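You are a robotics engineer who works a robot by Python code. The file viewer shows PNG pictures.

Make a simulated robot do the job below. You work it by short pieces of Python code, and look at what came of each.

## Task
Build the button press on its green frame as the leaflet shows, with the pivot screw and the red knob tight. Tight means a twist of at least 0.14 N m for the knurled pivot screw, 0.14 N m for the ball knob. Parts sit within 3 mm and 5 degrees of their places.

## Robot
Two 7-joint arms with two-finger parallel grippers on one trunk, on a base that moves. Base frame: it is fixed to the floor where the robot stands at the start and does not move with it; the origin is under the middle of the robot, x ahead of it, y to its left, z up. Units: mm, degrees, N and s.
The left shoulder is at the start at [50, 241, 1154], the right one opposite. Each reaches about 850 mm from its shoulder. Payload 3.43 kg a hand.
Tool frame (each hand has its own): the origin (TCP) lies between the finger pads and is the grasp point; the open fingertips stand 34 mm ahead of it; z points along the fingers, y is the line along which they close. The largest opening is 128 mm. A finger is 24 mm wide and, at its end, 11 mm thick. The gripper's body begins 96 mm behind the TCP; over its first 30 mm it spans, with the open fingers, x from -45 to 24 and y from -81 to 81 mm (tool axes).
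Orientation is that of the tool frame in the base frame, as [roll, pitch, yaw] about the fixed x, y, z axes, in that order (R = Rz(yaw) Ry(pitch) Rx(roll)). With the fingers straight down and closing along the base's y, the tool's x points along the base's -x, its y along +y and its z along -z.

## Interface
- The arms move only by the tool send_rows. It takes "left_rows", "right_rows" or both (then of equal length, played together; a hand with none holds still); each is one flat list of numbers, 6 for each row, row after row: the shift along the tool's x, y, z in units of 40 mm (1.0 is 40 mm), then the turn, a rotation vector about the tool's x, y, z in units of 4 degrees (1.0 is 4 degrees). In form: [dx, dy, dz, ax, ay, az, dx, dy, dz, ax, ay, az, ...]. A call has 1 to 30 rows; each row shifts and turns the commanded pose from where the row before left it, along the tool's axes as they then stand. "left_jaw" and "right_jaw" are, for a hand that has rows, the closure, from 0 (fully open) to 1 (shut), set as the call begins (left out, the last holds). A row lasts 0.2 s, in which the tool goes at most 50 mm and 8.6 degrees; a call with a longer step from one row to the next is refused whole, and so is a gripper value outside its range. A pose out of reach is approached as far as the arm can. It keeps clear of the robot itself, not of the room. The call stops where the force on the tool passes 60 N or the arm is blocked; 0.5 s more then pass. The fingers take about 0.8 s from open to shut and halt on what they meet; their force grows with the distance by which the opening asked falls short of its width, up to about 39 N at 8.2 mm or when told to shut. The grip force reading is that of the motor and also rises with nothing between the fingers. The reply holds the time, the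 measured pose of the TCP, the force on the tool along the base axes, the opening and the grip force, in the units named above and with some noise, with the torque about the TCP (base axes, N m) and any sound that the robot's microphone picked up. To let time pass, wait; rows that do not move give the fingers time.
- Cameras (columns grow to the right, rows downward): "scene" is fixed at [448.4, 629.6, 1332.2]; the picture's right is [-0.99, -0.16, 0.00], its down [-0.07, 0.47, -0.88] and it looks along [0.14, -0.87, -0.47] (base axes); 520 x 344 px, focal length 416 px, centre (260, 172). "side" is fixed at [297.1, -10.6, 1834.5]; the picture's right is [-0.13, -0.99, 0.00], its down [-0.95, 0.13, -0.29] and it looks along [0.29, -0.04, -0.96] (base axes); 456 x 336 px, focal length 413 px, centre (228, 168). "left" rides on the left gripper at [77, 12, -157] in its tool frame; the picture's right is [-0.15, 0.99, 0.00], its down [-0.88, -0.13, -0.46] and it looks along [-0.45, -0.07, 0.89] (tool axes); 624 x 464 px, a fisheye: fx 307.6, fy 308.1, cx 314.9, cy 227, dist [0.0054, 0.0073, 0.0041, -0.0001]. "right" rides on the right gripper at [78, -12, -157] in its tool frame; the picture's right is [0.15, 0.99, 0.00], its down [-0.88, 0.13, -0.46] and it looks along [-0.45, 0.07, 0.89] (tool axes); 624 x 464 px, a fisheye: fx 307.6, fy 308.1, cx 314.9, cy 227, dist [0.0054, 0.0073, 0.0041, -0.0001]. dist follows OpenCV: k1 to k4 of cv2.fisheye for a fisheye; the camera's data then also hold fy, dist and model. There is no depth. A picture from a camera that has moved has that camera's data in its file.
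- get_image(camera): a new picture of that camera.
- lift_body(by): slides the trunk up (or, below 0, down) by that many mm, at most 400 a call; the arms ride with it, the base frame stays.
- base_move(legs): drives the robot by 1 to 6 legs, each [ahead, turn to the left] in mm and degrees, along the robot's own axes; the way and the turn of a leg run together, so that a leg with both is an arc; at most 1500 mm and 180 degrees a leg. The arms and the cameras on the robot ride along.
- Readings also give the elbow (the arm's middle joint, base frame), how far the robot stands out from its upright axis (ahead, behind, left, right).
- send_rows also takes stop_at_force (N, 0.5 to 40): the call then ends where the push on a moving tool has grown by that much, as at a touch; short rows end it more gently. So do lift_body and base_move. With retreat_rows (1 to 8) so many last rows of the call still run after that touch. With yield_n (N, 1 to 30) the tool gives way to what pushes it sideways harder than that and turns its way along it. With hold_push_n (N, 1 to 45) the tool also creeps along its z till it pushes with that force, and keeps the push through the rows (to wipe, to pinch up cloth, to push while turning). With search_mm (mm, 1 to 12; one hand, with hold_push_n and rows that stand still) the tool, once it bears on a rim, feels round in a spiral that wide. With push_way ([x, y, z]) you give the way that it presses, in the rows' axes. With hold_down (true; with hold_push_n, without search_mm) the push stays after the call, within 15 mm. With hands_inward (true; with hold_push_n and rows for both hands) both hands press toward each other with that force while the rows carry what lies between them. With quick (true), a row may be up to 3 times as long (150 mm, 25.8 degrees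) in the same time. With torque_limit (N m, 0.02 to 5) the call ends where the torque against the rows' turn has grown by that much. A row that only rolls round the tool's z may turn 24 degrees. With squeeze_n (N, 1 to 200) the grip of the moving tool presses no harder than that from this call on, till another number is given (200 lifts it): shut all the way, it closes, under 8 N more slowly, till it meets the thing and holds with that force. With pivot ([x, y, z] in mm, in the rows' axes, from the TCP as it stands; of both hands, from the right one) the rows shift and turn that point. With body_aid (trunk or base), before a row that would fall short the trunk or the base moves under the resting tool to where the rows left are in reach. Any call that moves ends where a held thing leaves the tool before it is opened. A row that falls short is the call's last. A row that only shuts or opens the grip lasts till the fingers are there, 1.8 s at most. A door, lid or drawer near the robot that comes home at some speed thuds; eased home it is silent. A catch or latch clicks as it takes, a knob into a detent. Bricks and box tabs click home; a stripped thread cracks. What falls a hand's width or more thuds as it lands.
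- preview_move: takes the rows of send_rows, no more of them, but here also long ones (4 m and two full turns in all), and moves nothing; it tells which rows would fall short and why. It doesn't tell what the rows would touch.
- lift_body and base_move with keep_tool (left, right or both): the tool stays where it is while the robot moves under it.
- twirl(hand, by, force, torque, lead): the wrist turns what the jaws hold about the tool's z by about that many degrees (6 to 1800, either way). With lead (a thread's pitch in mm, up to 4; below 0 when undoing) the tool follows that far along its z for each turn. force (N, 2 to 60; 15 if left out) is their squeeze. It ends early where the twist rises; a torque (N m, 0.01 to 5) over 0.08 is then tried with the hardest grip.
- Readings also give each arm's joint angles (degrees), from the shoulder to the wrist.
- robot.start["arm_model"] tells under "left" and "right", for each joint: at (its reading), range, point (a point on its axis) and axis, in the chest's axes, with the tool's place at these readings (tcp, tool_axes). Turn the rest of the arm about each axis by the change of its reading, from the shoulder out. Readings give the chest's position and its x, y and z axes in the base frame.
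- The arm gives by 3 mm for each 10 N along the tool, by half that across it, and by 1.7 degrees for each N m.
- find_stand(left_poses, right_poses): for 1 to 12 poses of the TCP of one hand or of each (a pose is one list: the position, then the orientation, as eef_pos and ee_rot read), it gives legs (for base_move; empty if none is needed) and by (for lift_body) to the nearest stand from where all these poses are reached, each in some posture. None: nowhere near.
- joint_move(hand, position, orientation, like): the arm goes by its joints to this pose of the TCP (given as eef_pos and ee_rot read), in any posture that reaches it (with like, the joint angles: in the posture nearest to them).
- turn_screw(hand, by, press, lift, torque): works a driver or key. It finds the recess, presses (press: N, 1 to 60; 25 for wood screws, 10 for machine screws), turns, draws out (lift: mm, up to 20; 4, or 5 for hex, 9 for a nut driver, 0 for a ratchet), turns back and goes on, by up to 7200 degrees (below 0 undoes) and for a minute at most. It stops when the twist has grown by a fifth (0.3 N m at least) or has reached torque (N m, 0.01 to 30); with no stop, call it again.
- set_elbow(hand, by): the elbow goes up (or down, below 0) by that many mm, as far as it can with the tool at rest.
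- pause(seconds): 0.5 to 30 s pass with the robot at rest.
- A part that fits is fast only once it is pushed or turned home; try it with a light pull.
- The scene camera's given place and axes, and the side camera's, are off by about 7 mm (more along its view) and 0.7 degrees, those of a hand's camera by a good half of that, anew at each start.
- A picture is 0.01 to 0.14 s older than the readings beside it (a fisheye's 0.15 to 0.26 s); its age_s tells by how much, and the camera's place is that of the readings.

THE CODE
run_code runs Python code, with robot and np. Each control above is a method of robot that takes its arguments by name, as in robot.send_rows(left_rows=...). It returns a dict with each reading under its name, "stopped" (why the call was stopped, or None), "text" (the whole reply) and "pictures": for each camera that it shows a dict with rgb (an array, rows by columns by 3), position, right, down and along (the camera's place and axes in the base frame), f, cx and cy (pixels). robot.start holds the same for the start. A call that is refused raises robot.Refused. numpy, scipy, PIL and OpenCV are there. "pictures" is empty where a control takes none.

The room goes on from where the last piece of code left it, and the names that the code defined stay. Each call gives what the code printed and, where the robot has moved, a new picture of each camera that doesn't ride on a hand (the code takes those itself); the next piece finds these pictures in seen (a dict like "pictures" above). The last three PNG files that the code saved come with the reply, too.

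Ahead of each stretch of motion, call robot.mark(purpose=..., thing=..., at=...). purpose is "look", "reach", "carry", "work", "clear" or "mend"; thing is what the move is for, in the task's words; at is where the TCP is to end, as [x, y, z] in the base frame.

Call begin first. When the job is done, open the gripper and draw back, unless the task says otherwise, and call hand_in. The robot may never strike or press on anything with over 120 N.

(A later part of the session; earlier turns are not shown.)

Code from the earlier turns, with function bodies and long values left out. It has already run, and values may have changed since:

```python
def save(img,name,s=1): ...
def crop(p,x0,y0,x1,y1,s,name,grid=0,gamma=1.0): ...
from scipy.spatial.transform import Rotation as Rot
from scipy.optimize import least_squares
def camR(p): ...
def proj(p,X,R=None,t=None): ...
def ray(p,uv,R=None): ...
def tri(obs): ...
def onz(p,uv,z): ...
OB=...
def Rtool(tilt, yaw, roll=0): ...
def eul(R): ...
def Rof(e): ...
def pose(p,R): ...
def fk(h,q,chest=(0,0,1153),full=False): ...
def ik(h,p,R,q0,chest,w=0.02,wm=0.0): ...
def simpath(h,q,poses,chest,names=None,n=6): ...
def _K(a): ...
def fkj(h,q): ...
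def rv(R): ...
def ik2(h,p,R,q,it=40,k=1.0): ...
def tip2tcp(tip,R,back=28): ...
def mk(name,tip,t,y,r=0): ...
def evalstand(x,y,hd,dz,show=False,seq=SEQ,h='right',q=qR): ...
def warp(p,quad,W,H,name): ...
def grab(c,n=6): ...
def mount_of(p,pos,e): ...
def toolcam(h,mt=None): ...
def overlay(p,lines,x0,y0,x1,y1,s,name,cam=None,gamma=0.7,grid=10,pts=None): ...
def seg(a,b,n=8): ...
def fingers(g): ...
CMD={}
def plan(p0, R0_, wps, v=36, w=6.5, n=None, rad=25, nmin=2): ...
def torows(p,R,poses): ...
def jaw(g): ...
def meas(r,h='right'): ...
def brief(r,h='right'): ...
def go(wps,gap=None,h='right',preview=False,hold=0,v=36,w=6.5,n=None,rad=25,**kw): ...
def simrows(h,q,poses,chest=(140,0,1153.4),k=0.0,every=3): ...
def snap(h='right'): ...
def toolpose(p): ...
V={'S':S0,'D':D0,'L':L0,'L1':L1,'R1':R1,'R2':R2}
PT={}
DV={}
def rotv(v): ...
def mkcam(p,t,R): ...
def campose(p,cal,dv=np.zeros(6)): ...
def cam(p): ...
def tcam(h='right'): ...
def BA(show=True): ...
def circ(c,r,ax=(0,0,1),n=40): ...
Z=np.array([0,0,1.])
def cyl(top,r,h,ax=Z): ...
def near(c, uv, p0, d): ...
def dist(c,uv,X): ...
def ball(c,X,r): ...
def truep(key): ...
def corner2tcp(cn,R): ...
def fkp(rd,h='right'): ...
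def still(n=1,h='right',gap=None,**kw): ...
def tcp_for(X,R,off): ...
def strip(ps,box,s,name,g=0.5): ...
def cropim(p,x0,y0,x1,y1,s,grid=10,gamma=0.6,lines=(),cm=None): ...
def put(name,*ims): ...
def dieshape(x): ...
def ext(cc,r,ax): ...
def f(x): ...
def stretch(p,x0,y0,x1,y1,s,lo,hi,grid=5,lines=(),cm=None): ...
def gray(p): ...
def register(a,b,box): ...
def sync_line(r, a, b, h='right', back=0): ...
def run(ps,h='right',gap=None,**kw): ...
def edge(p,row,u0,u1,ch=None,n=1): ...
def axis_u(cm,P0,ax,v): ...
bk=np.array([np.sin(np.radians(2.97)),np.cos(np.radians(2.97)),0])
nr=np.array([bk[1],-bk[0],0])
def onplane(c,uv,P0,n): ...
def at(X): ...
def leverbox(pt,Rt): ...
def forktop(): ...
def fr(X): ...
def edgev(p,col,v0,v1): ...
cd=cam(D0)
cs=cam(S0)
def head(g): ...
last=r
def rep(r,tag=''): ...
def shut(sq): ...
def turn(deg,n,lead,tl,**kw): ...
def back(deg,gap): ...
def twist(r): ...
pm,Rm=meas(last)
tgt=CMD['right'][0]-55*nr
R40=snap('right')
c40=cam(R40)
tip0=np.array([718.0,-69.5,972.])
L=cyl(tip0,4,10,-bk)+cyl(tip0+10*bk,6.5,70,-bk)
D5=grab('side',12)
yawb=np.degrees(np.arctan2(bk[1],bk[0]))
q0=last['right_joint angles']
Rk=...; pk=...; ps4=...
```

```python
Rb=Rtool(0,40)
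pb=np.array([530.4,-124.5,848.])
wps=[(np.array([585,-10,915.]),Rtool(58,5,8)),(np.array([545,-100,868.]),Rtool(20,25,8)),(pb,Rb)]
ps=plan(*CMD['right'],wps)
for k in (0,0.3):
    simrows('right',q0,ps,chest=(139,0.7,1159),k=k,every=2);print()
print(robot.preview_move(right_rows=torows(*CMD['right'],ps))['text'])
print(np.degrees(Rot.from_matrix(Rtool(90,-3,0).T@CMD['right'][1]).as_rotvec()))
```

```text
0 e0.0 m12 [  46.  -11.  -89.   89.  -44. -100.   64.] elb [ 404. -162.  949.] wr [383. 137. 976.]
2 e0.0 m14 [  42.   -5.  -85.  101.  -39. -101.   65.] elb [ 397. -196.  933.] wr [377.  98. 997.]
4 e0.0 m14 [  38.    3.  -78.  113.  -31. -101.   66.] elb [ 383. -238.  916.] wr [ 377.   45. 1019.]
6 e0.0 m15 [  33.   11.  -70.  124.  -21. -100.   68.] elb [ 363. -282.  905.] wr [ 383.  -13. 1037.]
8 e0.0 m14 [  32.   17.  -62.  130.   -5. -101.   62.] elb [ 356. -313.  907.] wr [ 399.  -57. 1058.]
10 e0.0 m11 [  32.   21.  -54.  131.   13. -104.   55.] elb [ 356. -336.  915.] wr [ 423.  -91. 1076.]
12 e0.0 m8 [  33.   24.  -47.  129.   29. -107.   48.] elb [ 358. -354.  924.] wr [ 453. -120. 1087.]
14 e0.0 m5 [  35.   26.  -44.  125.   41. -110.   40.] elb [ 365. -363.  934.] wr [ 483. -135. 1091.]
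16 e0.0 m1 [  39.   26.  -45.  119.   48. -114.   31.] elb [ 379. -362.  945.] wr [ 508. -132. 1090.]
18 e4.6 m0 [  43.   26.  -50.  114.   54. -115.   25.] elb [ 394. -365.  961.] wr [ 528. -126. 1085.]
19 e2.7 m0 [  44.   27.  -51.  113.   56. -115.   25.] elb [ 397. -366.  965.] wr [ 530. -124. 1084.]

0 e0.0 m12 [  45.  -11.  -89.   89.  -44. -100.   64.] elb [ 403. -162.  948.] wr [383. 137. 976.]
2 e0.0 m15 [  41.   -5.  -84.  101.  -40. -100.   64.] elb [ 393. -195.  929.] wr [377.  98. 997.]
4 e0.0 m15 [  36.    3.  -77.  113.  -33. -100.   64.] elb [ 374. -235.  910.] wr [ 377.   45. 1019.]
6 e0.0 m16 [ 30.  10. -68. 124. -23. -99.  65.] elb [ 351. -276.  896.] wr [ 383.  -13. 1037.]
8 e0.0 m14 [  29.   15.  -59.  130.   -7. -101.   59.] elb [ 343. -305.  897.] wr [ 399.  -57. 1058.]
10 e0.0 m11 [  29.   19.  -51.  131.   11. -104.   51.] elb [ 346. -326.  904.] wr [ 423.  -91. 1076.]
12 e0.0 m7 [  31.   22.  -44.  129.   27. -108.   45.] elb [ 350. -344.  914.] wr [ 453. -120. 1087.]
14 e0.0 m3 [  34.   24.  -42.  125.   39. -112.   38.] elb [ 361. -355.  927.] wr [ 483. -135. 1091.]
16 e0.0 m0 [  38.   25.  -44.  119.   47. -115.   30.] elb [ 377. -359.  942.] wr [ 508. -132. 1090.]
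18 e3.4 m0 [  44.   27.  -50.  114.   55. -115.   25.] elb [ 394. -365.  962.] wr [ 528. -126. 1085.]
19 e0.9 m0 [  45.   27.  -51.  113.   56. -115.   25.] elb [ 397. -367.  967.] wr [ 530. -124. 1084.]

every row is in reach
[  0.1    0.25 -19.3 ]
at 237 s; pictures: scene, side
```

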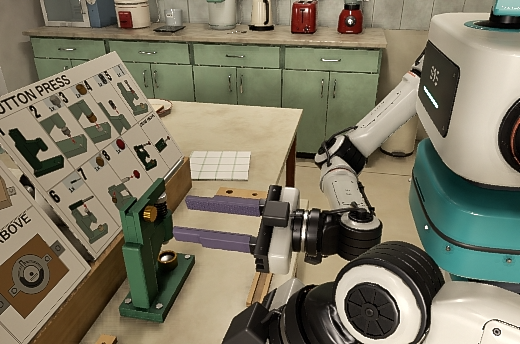

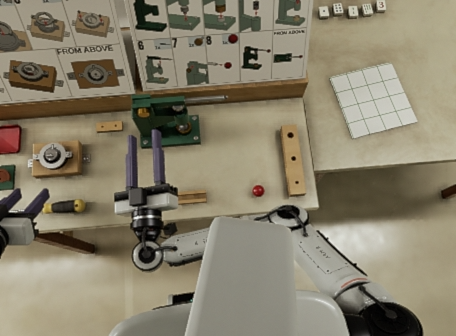

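```python
ch=np.array([139,0.7,1159.])
pb=np.array([530.4,-124.5,866.])
for seed in ([55,35,-62,114,62,-110,30],[62,48,-72,114,65,-100,35],[70,60,-85,114,70,-90,45]):
    q,e,mg,Pp=ik2('right',pb-ch,Rb,seed,it=30,k=0);print('seed',seed,'->',q.round(0),e,mg,(Pp[3]+ch).round(0))
    for s in np.linspace(0,1,9):
        p_,R_,pts=fk('right',np.array(q0)*(1-s)+q*s,chest=ch,full=True)
        print('  ',p_.round(0),'tip',(p_+34*R_[:,2]).round(0),'cam',(p_+R_@[78,-12,-157]).round(0),'elb',pts[3].round(0),'wr',pts[5].round(0))
    ps2=plan(pb,Rb,[(np.array([530.4,-124.5,816.]),Rb)])
    ps3=plan(np.array([530.4,-124.5,816.]),Rb,[(np.array([530.4,-124.5,870.]),Rb),(pk-30*bk-20*nr,Rtool(80,yawb-8,0)),(pk,Rk)])
    simrows('right',q,ps2+ps3+ps4,chest=ch,every=5)
```

```text
seed [55, 35, -62, 114, 62, -110, 30] -> [  55.   32.  -60.  114.   66. -109.   31.] 1.8748750604511035e-13 5.593796597773945 [ 418. -388. 1010.]
   [620. 130. 974.] tip [654. 129. 973.] cam [461. 102. 904.] elb [ 405. -157.  952.] wr [384. 142. 975.]
   [643.  88. 927.] tip [676.  84. 919.] cam [471.  64. 899.] elb [ 414. -186.  952.] wr [415. 114. 982.]
   [652.  46. 888.] tip [682.  41. 873.] cam [478.  27. 901.] elb [ 422. -215.  955.] wr [443.  83. 991.]
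   [649.   7. 859.] tip [675.   1. 838.] cam [482.  -9. 910.] elb [ 427. -245.  960.] wr [ 468.   50. 1004.]
   [637. -27. 840.] tip [658. -33. 814.] cam [484. -45. 925.] elb [ 431. -274.  967.] wr [ 489.   16. 1019.]
   [617. -57. 831.] tip [633. -62. 802.] cam [485. -80. 946.] elb [ 431. -304.  975.] wr [ 507.  -19. 1037.]
   [592. -82. 834.] tip [602. -86. 802.] cam [ 485. -115.  969.] elb [ 430. -333.  985.] wr [ 520.  -55. 1057.]
   [ 563. -105.  846.] tip [ 568. -107.  812.] cam [ 483. -150.  996.] elb [ 425. -361.  997.] wr [ 528.  -90. 1079.]
   [ 530. -125.  866.] tip [ 530. -125.  832.] cam [ 478. -184. 1023.] elb [ 418. -388. 1010.] wr [ 530. -124. 1102.]
0 e0.0 m9 [  53.   32.  -62.  113.   63. -106.   29.] elb [ 411. -390. 1001.] wr [ 530. -124. 1077.]
5 e0.0 m13 [  53.   37.  -56.  117.   67. -102.   23.] elb [ 403. -413. 1014.] wr [ 531. -159. 1114.]
10 e0.0 m31 [ 42.  50. -40. 113.  80. -72. -10.] elb [ 339. -471. 1014.] wr [ 552. -279. 1103.]
15 e0.0 m49 [ 34.  44. -26.  90. 110. -66. -58.] elb [ 332. -449.  979.] wr [ 614. -367. 1043.]
20 e0.0 m30 [ 45.  26. -23.  54. 124. -85. -87.] elb [ 402. -367.  972.] wr [ 703. -367.  972.]
25 e0.0 m35 [ 46.  26. -29.  56. 127. -80. -47.] elb [ 404. -366.  974.] wr [ 704. -342.  972.]
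30 e0.0 m30 [ 48.  28. -36.  56. 134. -78.   1.] elb [ 406. -377.  983.] wr [ 704. -342.  972.]
33 e0.0 m26 [ 49.  30. -40.  56. 138. -76.  29.] elb [ 407. -383.  990.] wr [ 704. -342.  972.]
seed [62, 48, -72, 114, 65, -100, 35] -> [  64.   35.  -71.  114.   72. -101.   34.] 1.4207166606499851e-13 13.55508639880982 [ 430. -403. 1048.]
   [620. 130. 974.] tip [654. 129. 973.] cam [461. 102. 904.] elb [ 405. -157.  952.] wr [384. 142. 975.]
   [645.  92. 927.] tip [678.  89. 920.] cam [474.  63. 897.] elb [ 418. -188.  956.] wr [415. 112. 979.]
   [656.  52. 889.] tip [687.  48. 874.] cam [483.  24. 898.] elb [ 429. -219.  963.] wr [444.  80. 987.]
   [656.  13. 859.] tip [683.   8. 839.] cam [489. -13. 907.] elb [ 438. -251.  973.] wr [469.  47. 999.]
   [645. -23. 840.] tip [667. -29. 815.] cam [492. -50. 922.] elb [ 443. -283.  985.] wr [ 490.   12. 1014.]
   [626. -55. 831.] tip [643. -60. 802.] cam [492. -85. 942.] elb [ 445. -314.  999.] wr [ 507.  -22. 1033.]
   [599. -83. 833.] tip [610. -86. 801.] cam [ 490. -119.  967.] elb [ 443. -345. 1015.] wr [ 520.  -57. 1054.]
   [ 567. -105.  845.] tip [ 572. -108.  812.] cam [ 486. -152.  994.] elb [ 438. -375. 1031.] wr [ 528.  -91. 1077.]
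   [ 530. -124.  866.] tip [ 530. -124.  832.] cam [ 478. -184. 1023.] elb [ 430. -403. 1048.] wr [ 530. -124. 1102.]
0 e0.0 m16 [ 62.  35. -73. 113.  69. -99.  33.] elb [ 425. -403. 1038.] wr [ 530. -124. 1077.]
5 e0.0 m21 [ 63.  41. -67. 117.  72. -94.  26.] elb [ 412. -429. 1053.] wr [ 531. -159. 1114.]
10 e0.0 m31 [ 52.  56. -54. 113.  86. -64.  -9.] elb [ 343. -489. 1053.] wr [ 552. -279. 1103.]
15 e0.0 m44 [ 40.  51. -39.  90. 120. -58. -62.] elb [ 334. -473. 1013.] wr [ 614. -367. 1043.]
20 e0.0 m30 [ 48.  30. -34.  54. 134. -81. -90.] elb [ 403. -385.  986.] wr [ 703. -367.  972.]
25 e0.0 m26 [ 49.  30. -41.  56. 138. -76. -51.] elb [ 407. -385.  991.] wr [ 704. -342.  972.]
30 e0.0 m18 [ 52.  33. -49.  56. 146. -74.  -4.] elb [ 410. -394. 1004.] wr [ 704. -342.  972.]
33 e0.0 m14 [ 54.  34. -54.  56. 150. -73.  24.] elb [ 412. -400. 1012.] wr [ 704. -342.  972.]
seed [70, 60, -85, 114, 70, -90, 45] -> [ 74.  37. -83. 114.  78. -93.  36.] 2.2309805244304675e-13 21.986944439900725 [ 440. -411. 1090.]
   [620. 130. 974.] tip [654. 129. 973.] cam [461. 102. 904.] elb [ 405. -157.  952.] wr [384. 142. 975.]
   [646.  97. 929.] tip [679.  95. 922.] cam [476.  63. 897.] elb [ 423. -189.  961.] wr [415. 111. 977.]
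   [659.  60. 891.] tip [691.  58. 877.] cam [488.  23. 897.] elb [ 437. -222.  973.] wr [443.  78. 984.]
   [662.  21. 862.] tip [689.  18. 842.] cam [496. -16. 905.] elb [ 449. -255.  989.] wr [469.  45. 995.]
   [653. -17. 842.] tip [676. -21. 818.] cam [499. -53. 920.] elb [ 456. -288. 1007.] wr [ 490.   11. 1011.]
   [633. -52. 833.] tip [652. -56. 804.] cam [500. -89. 940.] elb [ 459. -320. 1027.] wr [ 507.  -24. 1030.]
   [605. -82. 834.] tip [618. -85. 802.] cam [ 496. -123.  965.] elb [ 457. -352. 1048.] wr [ 520.  -58. 1053.]
   [ 570. -106.  845.] tip [ 577. -108.  812.] cam [ 489. -155.  993.] elb [ 451. -382. 1069.] wr [ 528.  -92. 1077.]
   [ 530. -125.  866.] tip [ 530. -125.  832.] cam [ 478. -184. 1023.] elb [ 440. -411. 1090.] wr [ 530. -124. 1102.]
0 e0.0 m24 [ 72.  37. -85. 113.  74. -91.  36.] elb [ 437. -410. 1079.] wr [ 530. -124. 1077.]
5 e0.0 m27 [ 73.  43. -79. 117.  77. -86.  29.] elb [ 420. -438. 1094.] wr [ 531. -159. 1114.]
10 e0.0 m31 [ 64.  60. -69. 113.  90. -56.  -9.] elb [ 347. -498. 1089.] wr [ 552. -279. 1103.]
15 e0.0 m34 [ 49.  56. -53.  90. 130. -52. -67.] elb [ 338. -488. 1044.] wr [ 614. -367. 1043.]
20 e0.0 m20 [ 51.  34. -46.  54. 144. -78. -94.] elb [ 405. -400. 1003.] wr [ 703. -367.  972.]
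25 e0.0 m15 [ 54.  34. -53.  56. 149. -73. -56.] elb [ 411. -399. 1011.] wr [ 704. -342.  972.]
30 e0.0 m7 [ 57.  36. -62.  56. 157. -71.  -9.] elb [ 415. -406. 1025.] wr [ 704. -342.  972.]
33 e0.0 m2 [ 60.  36. -68.  56. 162. -70.  19.] elb [ 418. -410. 1034.] wr [ 704. -342.  972.]
at 237 s; pictures: none, as the robot has not moved
```

```python
pb=np.array([530.4,-124.5,852.])
wps=[(np.array([587,-10,922.]),Rtool(58,5,-5)),(np.array([543,-104,876.]),Rtool(20,25,0)),(pb,Rb)]
print(go(wps,preview=True))
robot.mark(purpose="reach",thing="red ball knob",at=[530.4,-124.5,817.])
r=go(wps,gap=50,hold=2)
print(r['right_elbow'])
R41=snap('right');c41=cam(R41)
put('a.png',cropim(R41,0,0,624,464,1.5,grid=50,gamma=0.8),cropim(R41,265,145,365,245,9,gamma=0.7,lines=ball(c41,PT['ball'],15.8),cm=c41))
```

```text
every row is in reach
right t 240.6 stop None pos [ 533.3 -124.6  850.8] meas-cmd [ 2.9 -0.1 -1.2] [0.65 0.16 0.1 ] F [0.1, -1.1, 0.2] T [0.0, 0.02, 0.02] gap 49.6 grip 0.1 q [57.0, 33.5, -65.5, 113.1, 66.7, -103.7, 30.6] chest [139.9, 0.2, 1158.7]
{"right joints allow a turn about the tool's z of": [140.0, -210.0]}
[420.1, -398.4, 1019.3]
at 241 s; pictures: scene, side, a.png
```

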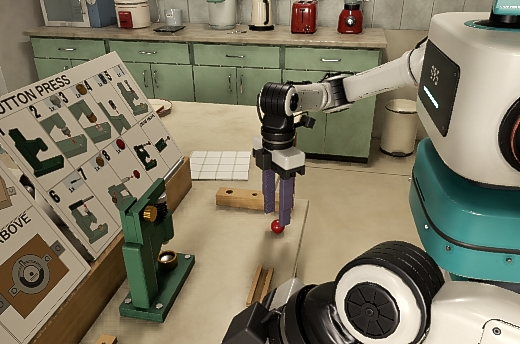

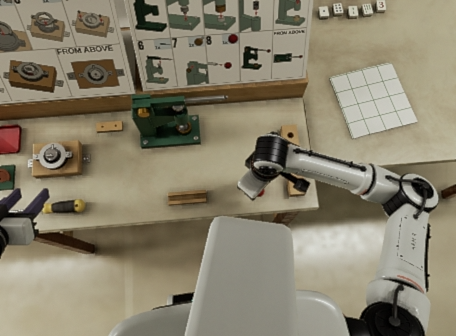

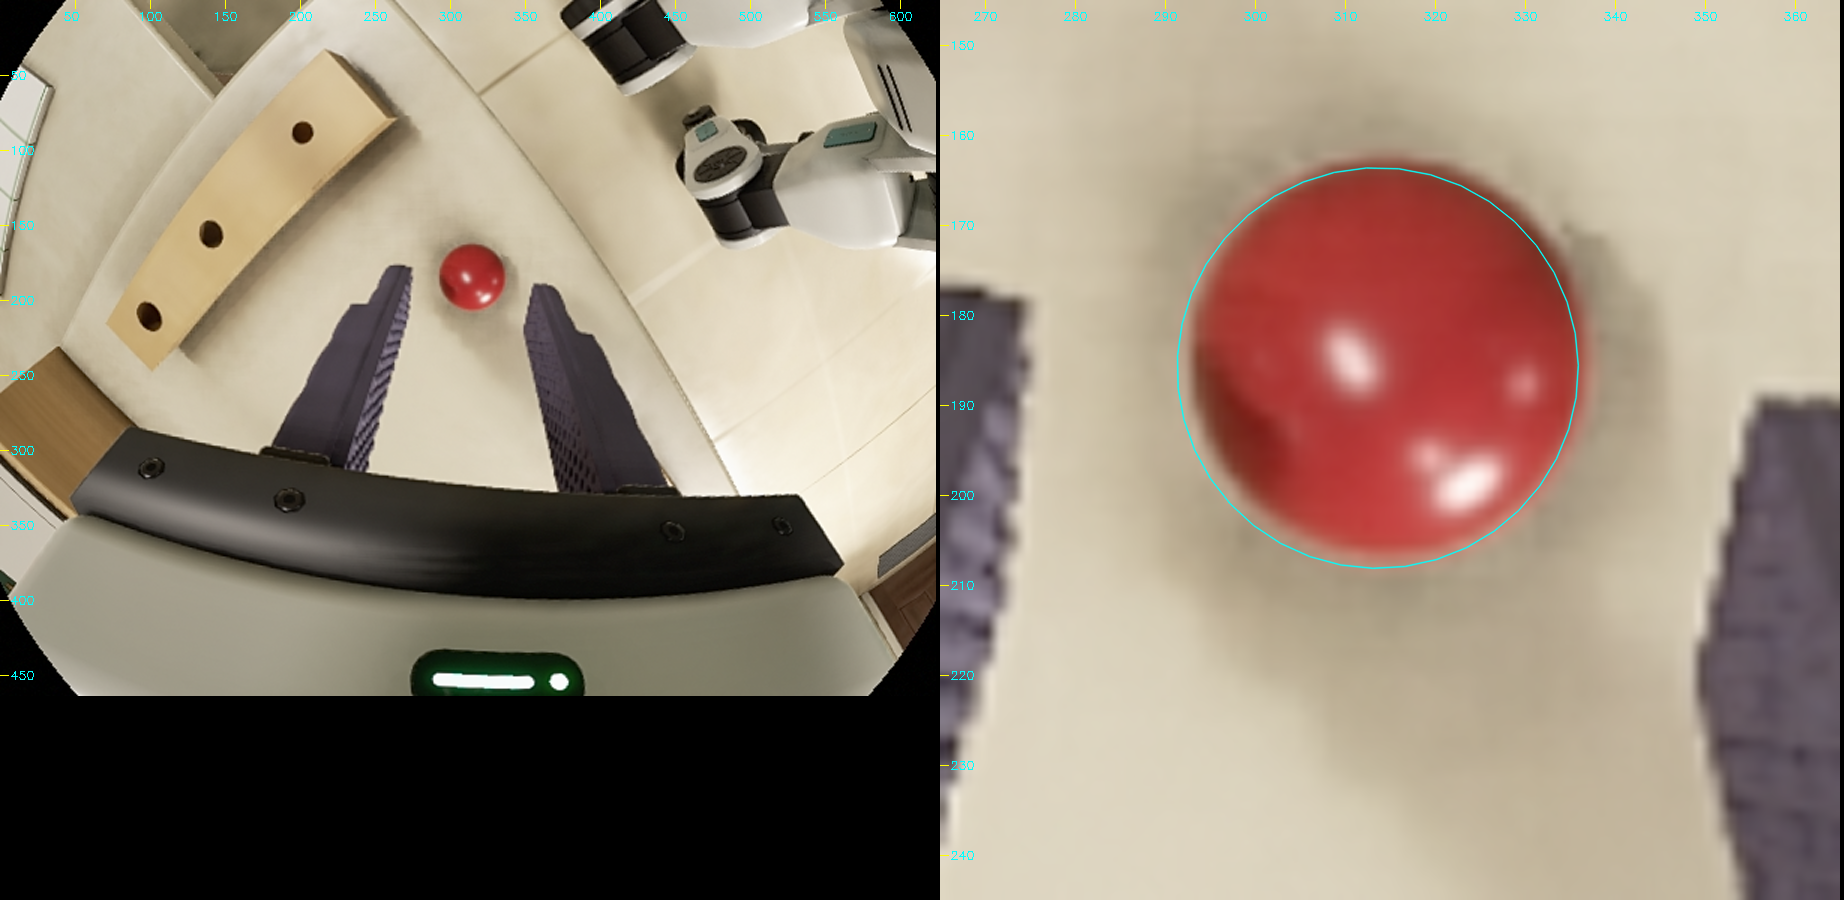

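```python
def redfit(p,uv0,r0,rng=5,n=120,ang=None):
    img=p['rgb'].astype(float); g=(img[...,0]-img[...,1])/(img[...,0]+img[...,1]+20)
    from scipy.ndimage import map_coordinates
    pts=[]
    for a in (np.linspace(0,2*np.pi,n,endpoint=False) if ang is None else np.radians(ang)):
        s=np.linspace(r0-rng,r0+rng,81);x=uv0[0]+s*np.cos(a);y=uv0[1]+s*np.sin(a)
        v=map_coordinates(img[...,1],[y-0.5,x-0.5],order=1);d=np.gradient(v);k=np.argmax(d);w=np.clip(d[max(0,k-10):k+11],0,None)
        if d[k]>1.0:
            ss=(s[max(0,k-10):k+11]*w).sum()/w.sum();pts.append([uv0[0]+ss*np.cos(a),uv0[1]+ss*np.sin(a)])
    pts=np.array(pts);f=lambda x:np.hypot(*(pts-x[:2]).T)-x[2]
    s=least_squares(f,[*uv0,r0],loss='soft_l1',f_scale=0.3);return s.x,np.std(f(s.x)),len(pts)
x,sd,n=redfit(R41,(314.7,184.4),22);print(x,sd,n)
tc=tcam();d=ray(tc,x[:2]);o=tc['position']
for zz in (55,57,59): 
    X=o+d*(zz-o[2])/d[2];print(zz,X,'r',np.linalg.norm(X-o)*np.sin(x[2]/308))
R41['wc']=0;tp=toolpose(R41);print(tp[0],np.degrees(Rot.from_matrix(tp[1]@Rb.T).as_rotvec()))
print(R41.get('right_p'),R41.get('right_sd'))
print(np.degrees(Rot.from_matrix(meas(last)[1]@Rb.T).as_rotvec()))
```

```text
[314.79 184.58  21.98] 0.18632799771342373 120
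55 [ 3.69  0.98 55.  ] r 15.374899222396094
57 [ 3.    1.09 57.  ] r 15.526107134728498
59 [ 2.3   1.21 59.  ] r 15.677315047060903
[ 533.1  -124.18  850.25] [0.57 0.1  0.06]
None None
[0.65 0.16 0.1 ]
at 241 s; pictures: none, as the robot has not moved
```

```python
CMD['right']=(np.array([533.1,-124.3,850.5]),rotv([0.6,0.13,0.08])@Rb)
pg=np.array([529.95,-124.8,817.8])
r=go([(pg+[0,0,16],Rb),(pg,Rb)],gap=39,v=14,hold=2,rad=8)
R42=snap('right');R42['wc']=0
x,sd,n=redfit(R42,(312.6,206.5),25.3,rng=3);print(x,sd,n)
d=ray(tc,x[:2])
tp=toolpose(R42);print(tp[0],np.degrees(Rot.from_matrix(tp[1]@Rb.T).as_rotvec()))
for zz in (23,24.2,25.5): 
    X=o+d*(zz-o[2])/d[2];print(zz,X,'r',np.linalg.norm(X-o)*np.sin(x[2]/308))
put('a.png',cropim(R42,255,155,375,265,8,gamma=0.7,lines=ball(tc,np.array([0,0,24.2]),15.6),cm=tc))
```

```text
right t 241.9 stop None pos [ 529.4 -125.5  817.8] meas-cmd [-0.55 -0.7   0.  ] [-0.42  0.04  0.  ] F [-0.1, -0.5, 0.2] T [0.02, 0.01, -0.01] gap 38.7 grip 0.0 q [56.9, 34.3, -71.6, 111.8, 64.3, -98.6, 31.2] chest [139.9, 0.3, 1158.6]
{"right joints allow a turn about the tool's z of": [150.0, -210.0]}
[312.45 208.6   25.37] 0.7075529030634188 114
[ 529.32 -124.75  818.22] [-0.46 -0.02  0.04]
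23 [-0.69 -0.01 23.  ] r 15.420331941133506
24.2 [-1.21  0.06 24.2 ] r 15.528316802988774
25.5 [-1.78  0.14 25.5 ] r 15.645300403331984
at 242 s; pictures: scene, side, a.png
```

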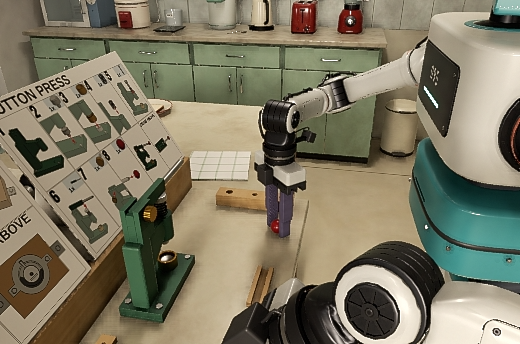

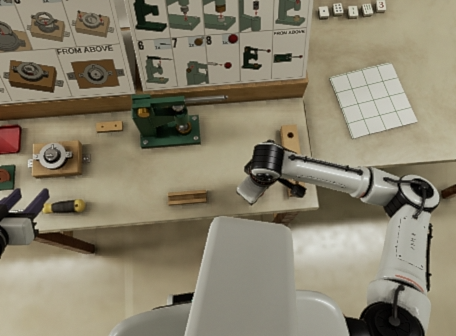

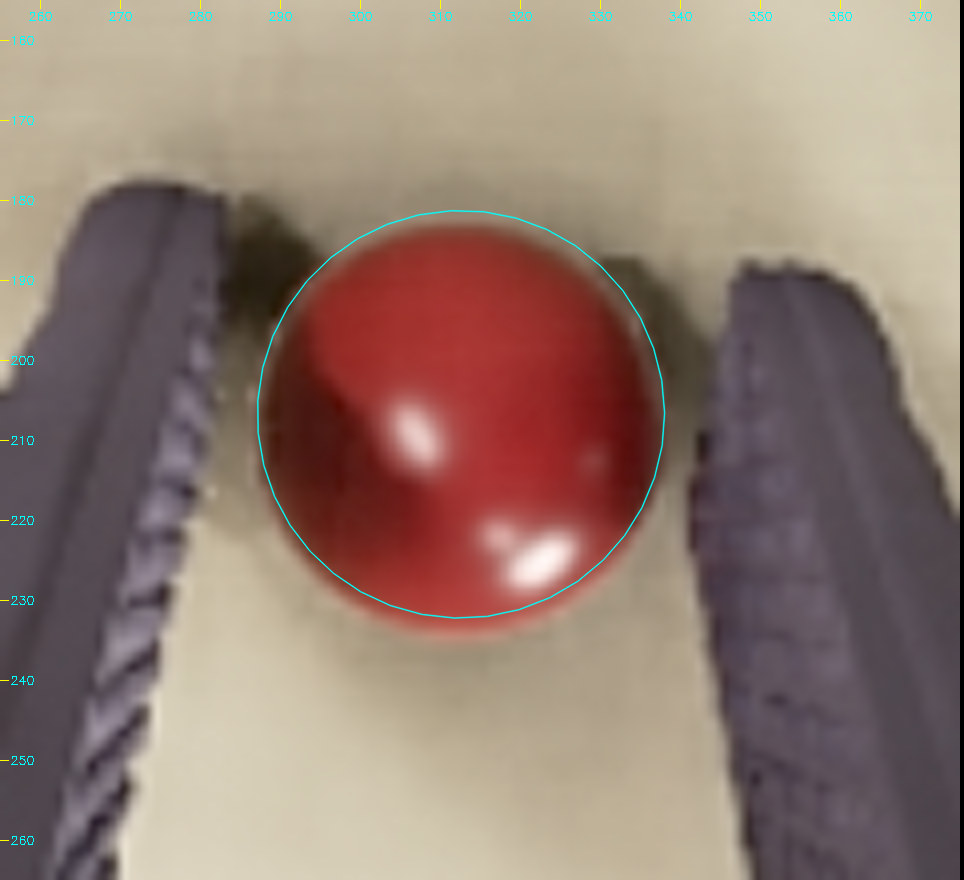

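```python
pg2=pg+Rb@np.array([-1.1,0,0])
r=run([(pg2,rotv([0.3,0,0])@Rb)])
CMD['right']=(pg2,Rb)
r=robot.send_rows(right_rows=[0.]*6,right_jaw=1.0,squeeze_n=24);brief(r);last=r
r=still(1)
R43=snap('right');R43['wc']=0
x,sd,n=redfit(R43,(312.6,206.5),25.3,rng=3,ang=np.r_[np.arange(45,136,3),np.arange(225,316,3)]);print(x,sd,n)
d=ray(tc,x[:2])
for zz in (23,24.2,25.5): 
    X=o+d*(zz-o[2])/d[2];print(zz,X,'r',np.linalg.norm(X-o)*np.sin(x[2]/308))
put('a.png',cropim(R43,255,155,375,265,8,gamma=0.7,lines=ball(tc,np.array([0,0,24.2]),15.6),cm=tc))
```

```text
right t 242.5 stop None pos [ 531.3 -124.2  815.3] meas-cmd [ 0.51 -0.11 -2.5 ] [-0.21  0.2   0.3 ] F [-0.1, -0.7, 0.4] T [-0.01, -0.01, 0.0] gap 38.7 grip 0.1 q [56.8, 34.3, -71.3, 111.5, 64.5, -98.2, 30.8] chest [139.9, 0.2, 1158.6]
{"right joints allow a turn about the tool's z of": [150.0, -210.0]}
right t 243.4 stop None pos [ 531.3 -124.3  815.2] meas-cmd [ 0.51 -0.21 -2.6 ] [0.09 0.21 0.3 ] F [0.6, 0.3, -0.1] T [-0.01, 0.0, -0.05] gap 30.0 grip 22.2 q [56.8, 34.3, -71.3, 111.5, 64.4, -98.2, 30.8] chest [139.9, 0.2, 1158.6]
{"right joints allow a turn about the tool's z of": [150.0, -210.0]}
right t 243.7 stop None pos [ 531.3 -124.3  815.2] meas-cmd [ 0.51 -0.21 -2.6 ] [0.09 0.21 0.3 ] F [0.2, -0.1, -0.1] T [0.0, -0.01, -0.01] gap 30.0 grip 21.9 q [56.8, 34.3, -71.3, 111.5, 64.4, -98.2, 30.8] chest [139.9, 0.2, 1158.6]
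{"right joints allow a turn about the tool's z of": [150.0, -210.0]}
[313.31 205.75  25.48] 0.29284713782280714 61
23 [ 1.26  0.25 23.  ] r 15.420617119495663
24.2 [ 0.74  0.32 24.2 ] r 15.528603978386151
25.5 [ 0.19  0.4  25.5 ] r 15.645589742184185
at 244 s; pictures: scene, side, a.png
```

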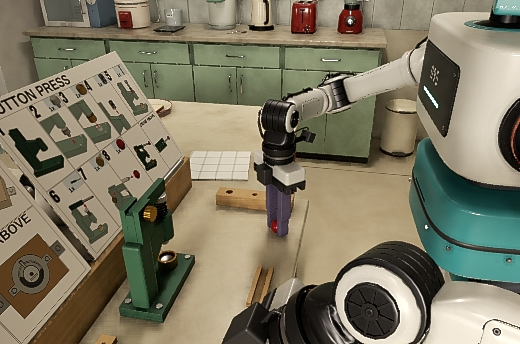

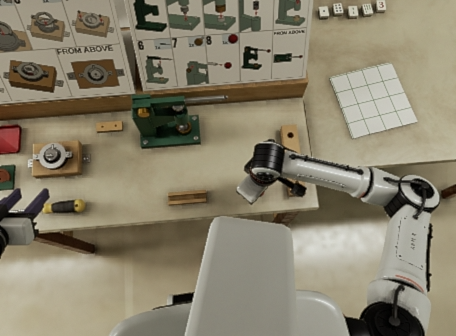

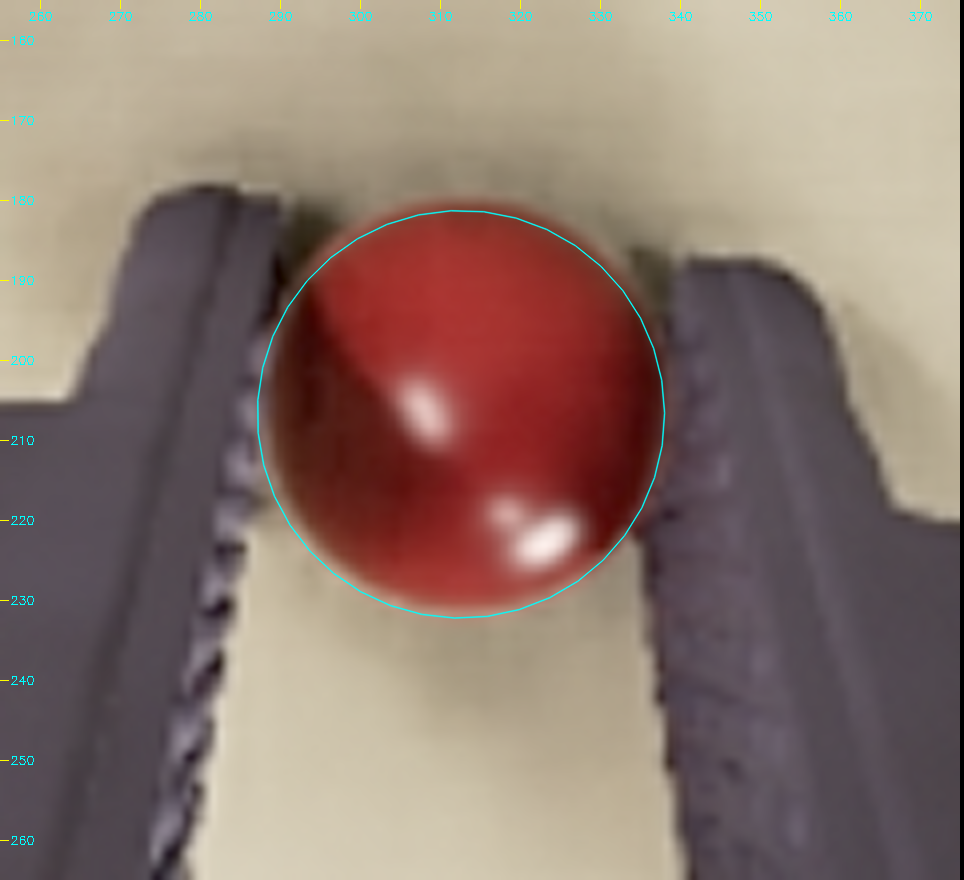

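```python
tip1=np.array([718.1,-68.8,972.])
Rk=Rtool(90,yawb,-20)
pk=tip1-(24+13.3+22)*bk
wps=[(pg2+[0,0,45],Rb),(np.array([610,-150,935.]),Rtool(45,65,-10)),(pk-18*bk-8*nr,Rtool(86,yawb-2,-19)),(pk,Rk)]
print(go(wps,preview=True))
ps=plan(*CMD['right'],wps);print(len(ps));simrows('right',last['right_joint angles'],ps,chest=ch,every=3)
for p_,R_ in ps[::2]: print(p_.round(0),'flat',(p_+37*R_[:,2]).round(0),'cam',(p_+R_@[78,-12,-157]).round(0))
# leaflet board: points seen by side and hand cameras
put('a.png',cropim(D5,130,0,330,110,6,gamma=0.8),cropim(R40,60,0,240,160,4,gamma=0.9,grid=20))
```

```text
every row is in reach
20
0 e0.0 m16 [ 58.  34. -71. 112.  65. -99.  31.] elb [ 418. -400. 1022.] wr [ 531. -124. 1062.]
3 e0.0 m19 [ 60.  40. -65. 118.  69. -96.  24.] elb [ 408. -427. 1042.] wr [ 523. -157. 1110.]
6 e0.0 m23 [ 56.  51. -58. 121.  71. -79.   4.] elb [ 367. -471. 1050.] wr [ 520. -221. 1116.]
9 e0.0 m26 [ 50.  59. -52. 118.  83. -62. -22.] elb [ 328. -498. 1056.] wr [ 532. -283. 1107.]
12 e0.0 m39 [ 43.  58. -45. 105. 105. -53. -56.] elb [ 320. -495. 1039.] wr [ 572. -336. 1074.]
15 e0.0 m40 [ 40.  46. -37.  84. 124. -63. -88.] elb [ 346. -456.  999.] wr [ 633. -369. 1026.]
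18 e0.0 m31 [  47.   31.  -34.   57.  133.  -79. -108.] elb [ 397. -391.  985.] wr [ 697. -369.  977.]
19 e0.0 m31 [  47.   30.  -34.   55.  133.  -81. -110.] elb [ 403. -383.  985.] wr [ 703. -364.  972.]
[ 531. -124.  826.] flat [ 531. -124.  789.] cam [ 479. -183.  983.]
[ 537. -126.  868.] flat [ 539. -124.  831.] cam [ 481. -195. 1020.]
[ 555. -132.  885.] flat [ 561. -125.  849.] cam [ 493. -229. 1018.]
[ 574. -138.  902.] flat [ 582. -125.  868.] cam [ 511. -260. 1012.]
[ 592. -144.  919.] flat [ 603. -126.  889.] cam [ 535. -287. 1003.]
[ 611. -150.  935.] flat [ 622. -126.  909.] cam [ 566. -310.  992.]
[ 637. -149.  946.] flat [ 648. -119.  925.] cam [ 606. -320.  969.]
[ 664. -148.  956.] flat [ 672. -114.  942.] cam [ 651. -323.  946.]
[ 690. -146.  966.] flat [ 696. -110.  959.] cam [ 699. -317.  925.]
[ 712. -133.  972.] flat [714. -96. 971.] cam [ 740. -294.  906.]
at 244 s; pictures: scene, side, a.png
```

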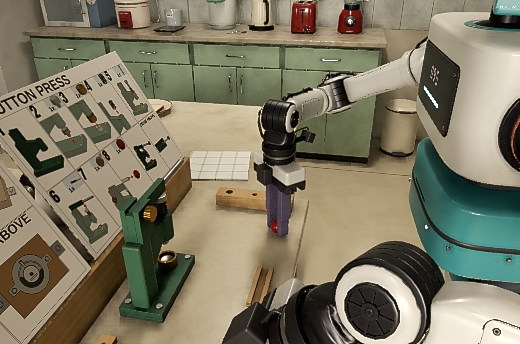

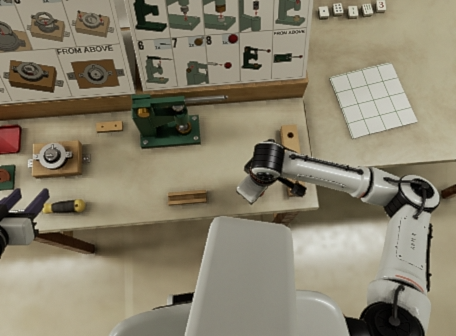

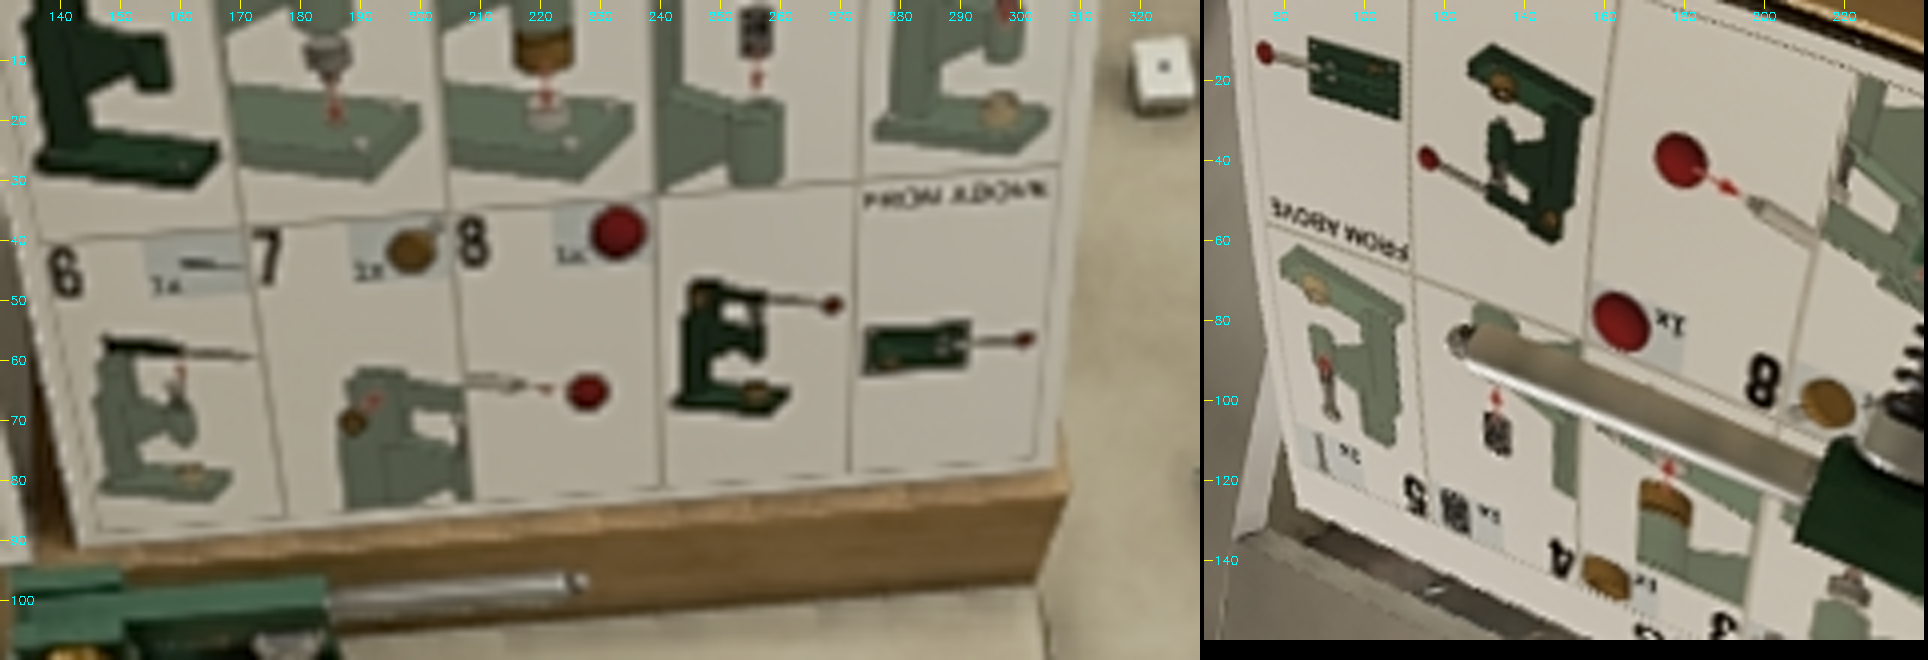

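```python
B=[tri([(cd,a),(c40,b)]) for a,b in [((233,38.8),(164.5,80.5)),((227.8,65.2),(179.2,40)),((268.5,50.8),(116,39.5)),((300.7,56.5),(75.5,13)),((198.5,41.8),(216,100.5))]]
B=np.array(B);print(B)
print('ledge',onplane(cd,(307.5,81),np.array([0,0,860.]),Z),onplane(cd,(302.5,97),np.array([0,0,780.5]),Z))
A_=np.c_[B[:,1:],np.ones(5)];co=np.linalg.lstsq(A_,B[:,0],rcond=None)[0];print(co,[ (z,round(co@[-230,z,1])) for z in (870,900,972,1070)])
assert co@[-260,900,1]>800
robot.mark(purpose="carry",thing="red ball knob",at=[float(x) for x in tip1-(24+13.3)*bk])
r=go(wps,hold=2);print(r['right_elbow'])
R44=snap('right');R44['wc']=0;c44=cam(R44)
L=cyl(tip1,4,9,-bk)+cyl(tip1+9*bk,6.5,70,-bk)
put('a.png',cropim(R44,0,0,624,464,1.5,grid=50,gamma=0.8),cropim(R44,265,120,365,240,8,gamma=0.7,lines=L,cm=c44))
```

```text
[[ 863.4  -102.66  981.81]
 [ 829.75  -85.9   921.97]
 [ 839.65 -187.93  948.86]
 [ 825.07 -268.47  929.13]
 [ 867.17  -20.82  980.49]]
ledge [ 790.93 -292.23  860.  ] [ 784.01 -291.63  780.5 ]
[  0.05   0.58 302.21] [(870, 793), (900, 810), (972, 851), (1070, 908)]
right t 248.2 stop None pos [ 715.  -126.9  972.8] meas-cmd [-0.03  1.12  0.8 ] [ 0.31 -0.01  0.02] F [-0.2, -0.9, 0.0] T [-0.03, 0.05, 0.0] gap 30.0 grip 22.1 q [46.4, 28.7, -31.9, 55.0, 131.8, -81.0, -109.4] chest [138.1, 1.3, 1160.5]
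{"right joints allow a turn about the tool's z of": [290.0, -60.0]}
[400.6, -382.2, 982.7]
at 248 s; pictures: scene, side, a.png
```

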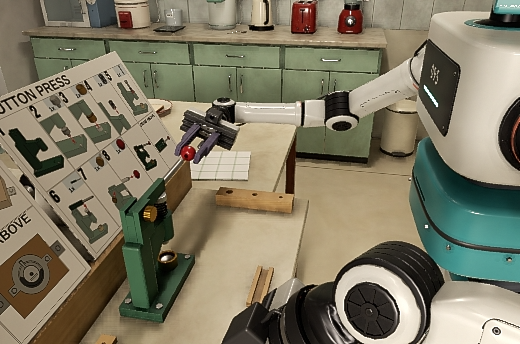

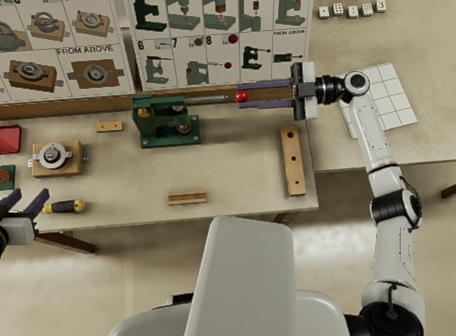

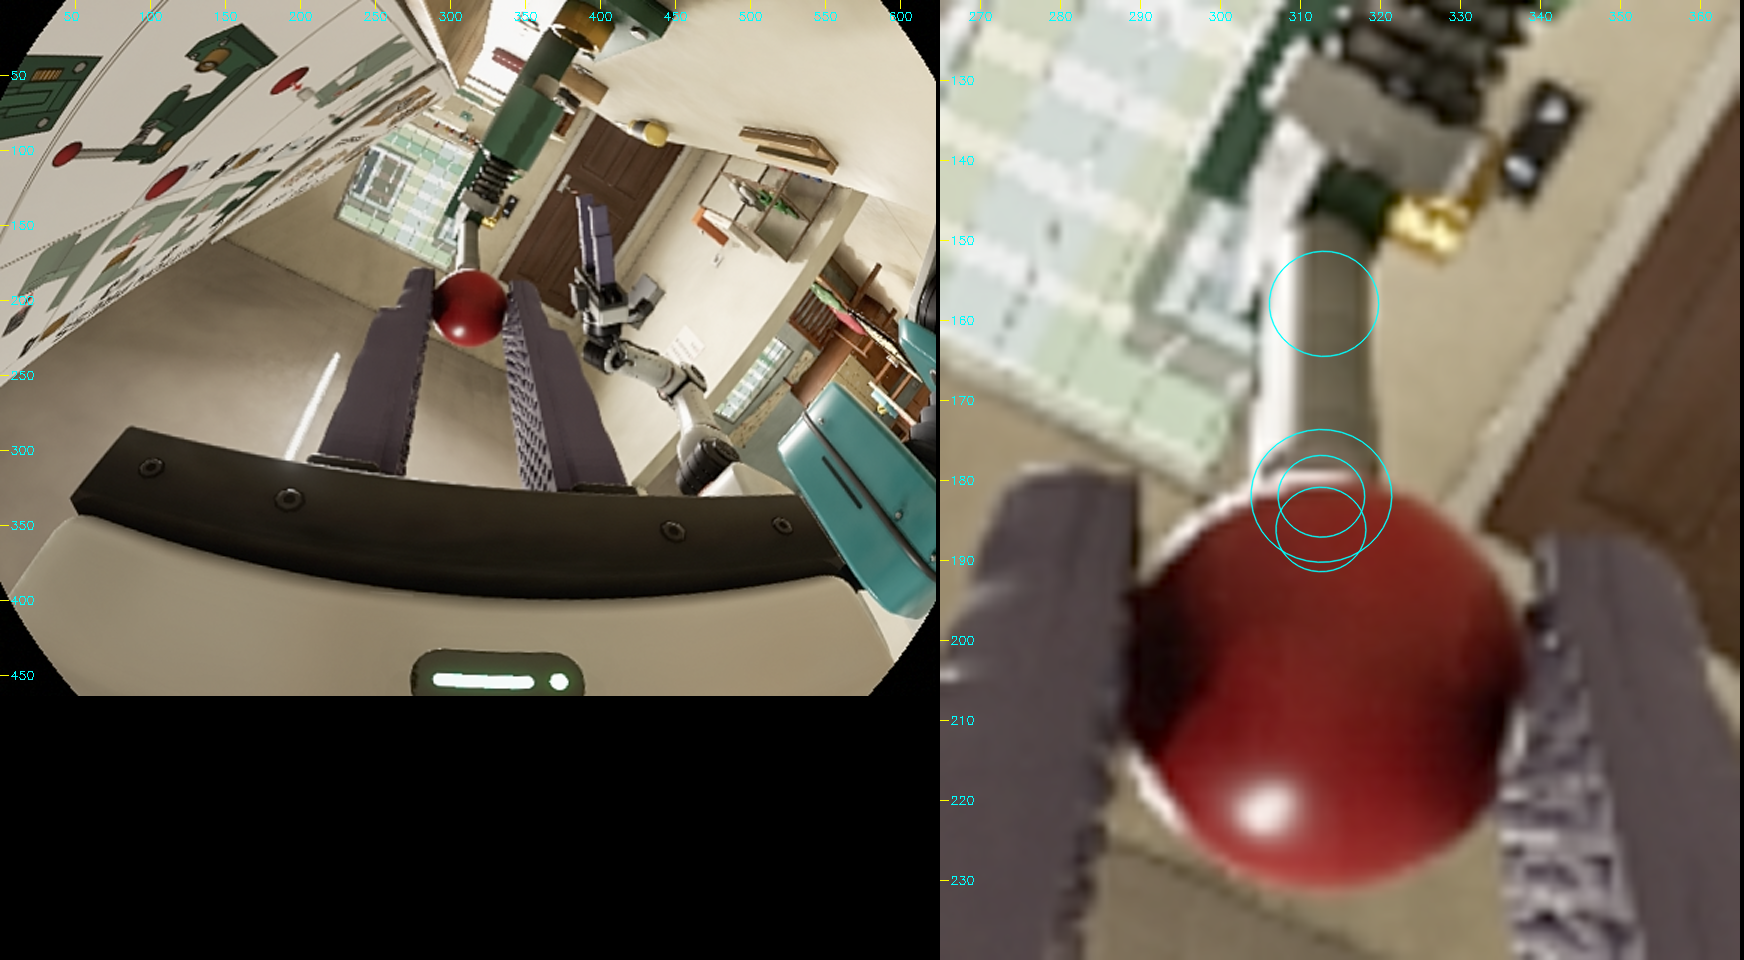

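```python
D6=grab('side',24);S6=grab('scene',24)
tp44=toolpose(R44);print(tp44[0],np.degrees(Rot.from_matrix(tp44[1]@Rk.T).as_rotvec()))
x,sd,n=redfit(R44,(312.9,206.),25.3,rng=3,ang=np.r_[np.arange(45,136,3),np.arange(225,250,3),np.arange(290,316,3)]);print(x,sd,n)
bc=tp44[0]+tp44[1]@np.array([0.7,0.3,24.0]);print('ball',bc)
Ls=ball(cs,bc,15.5)+[circ(bc+13.2*bk,8.2,bk),circ(bc+13.2*bk,4,bk)]+cyl(tip1,4,9,-bk)+cyl(tip1+9*bk,6,70,-bk)
Ld=ball(cd,bc,15.5)+[circ(bc+13.2*bk,8.2,bk)]+cyl(tip1,4,9,-bk)+cyl(tip1+9*bk,6,70,-bk)
put('a.png',cropim(S6,160,135,205,185,18,gamma=0.7),cropim(S6,160,135,205,185,18,gamma=0.7,lines=Ls,cm=cs))
put('b.png',cropim(D6,205,82,258,112,18,gamma=0.7),cropim(D6,205,82,258,112,18,gamma=0.7,lines=Ld,cm=cd))
put('c.png',cropim(R44,292,135,332,190,17,gamma=1.3),cropim(R44,292,135,332,190,17,gamma=1.3,lines=cyl(tip1+9*bk,6,107-9,-bk),cm=c44))
```

```text
[ 714.44 -126.93  972.69] [ 0.3  -0.05 -0.07]
[313.71 205.58  25.17] 0.2801361911524814 49
ball [ 715.67 -102.96  972.06]
at 248 s; pictures: a.png, b.png, c.png
```

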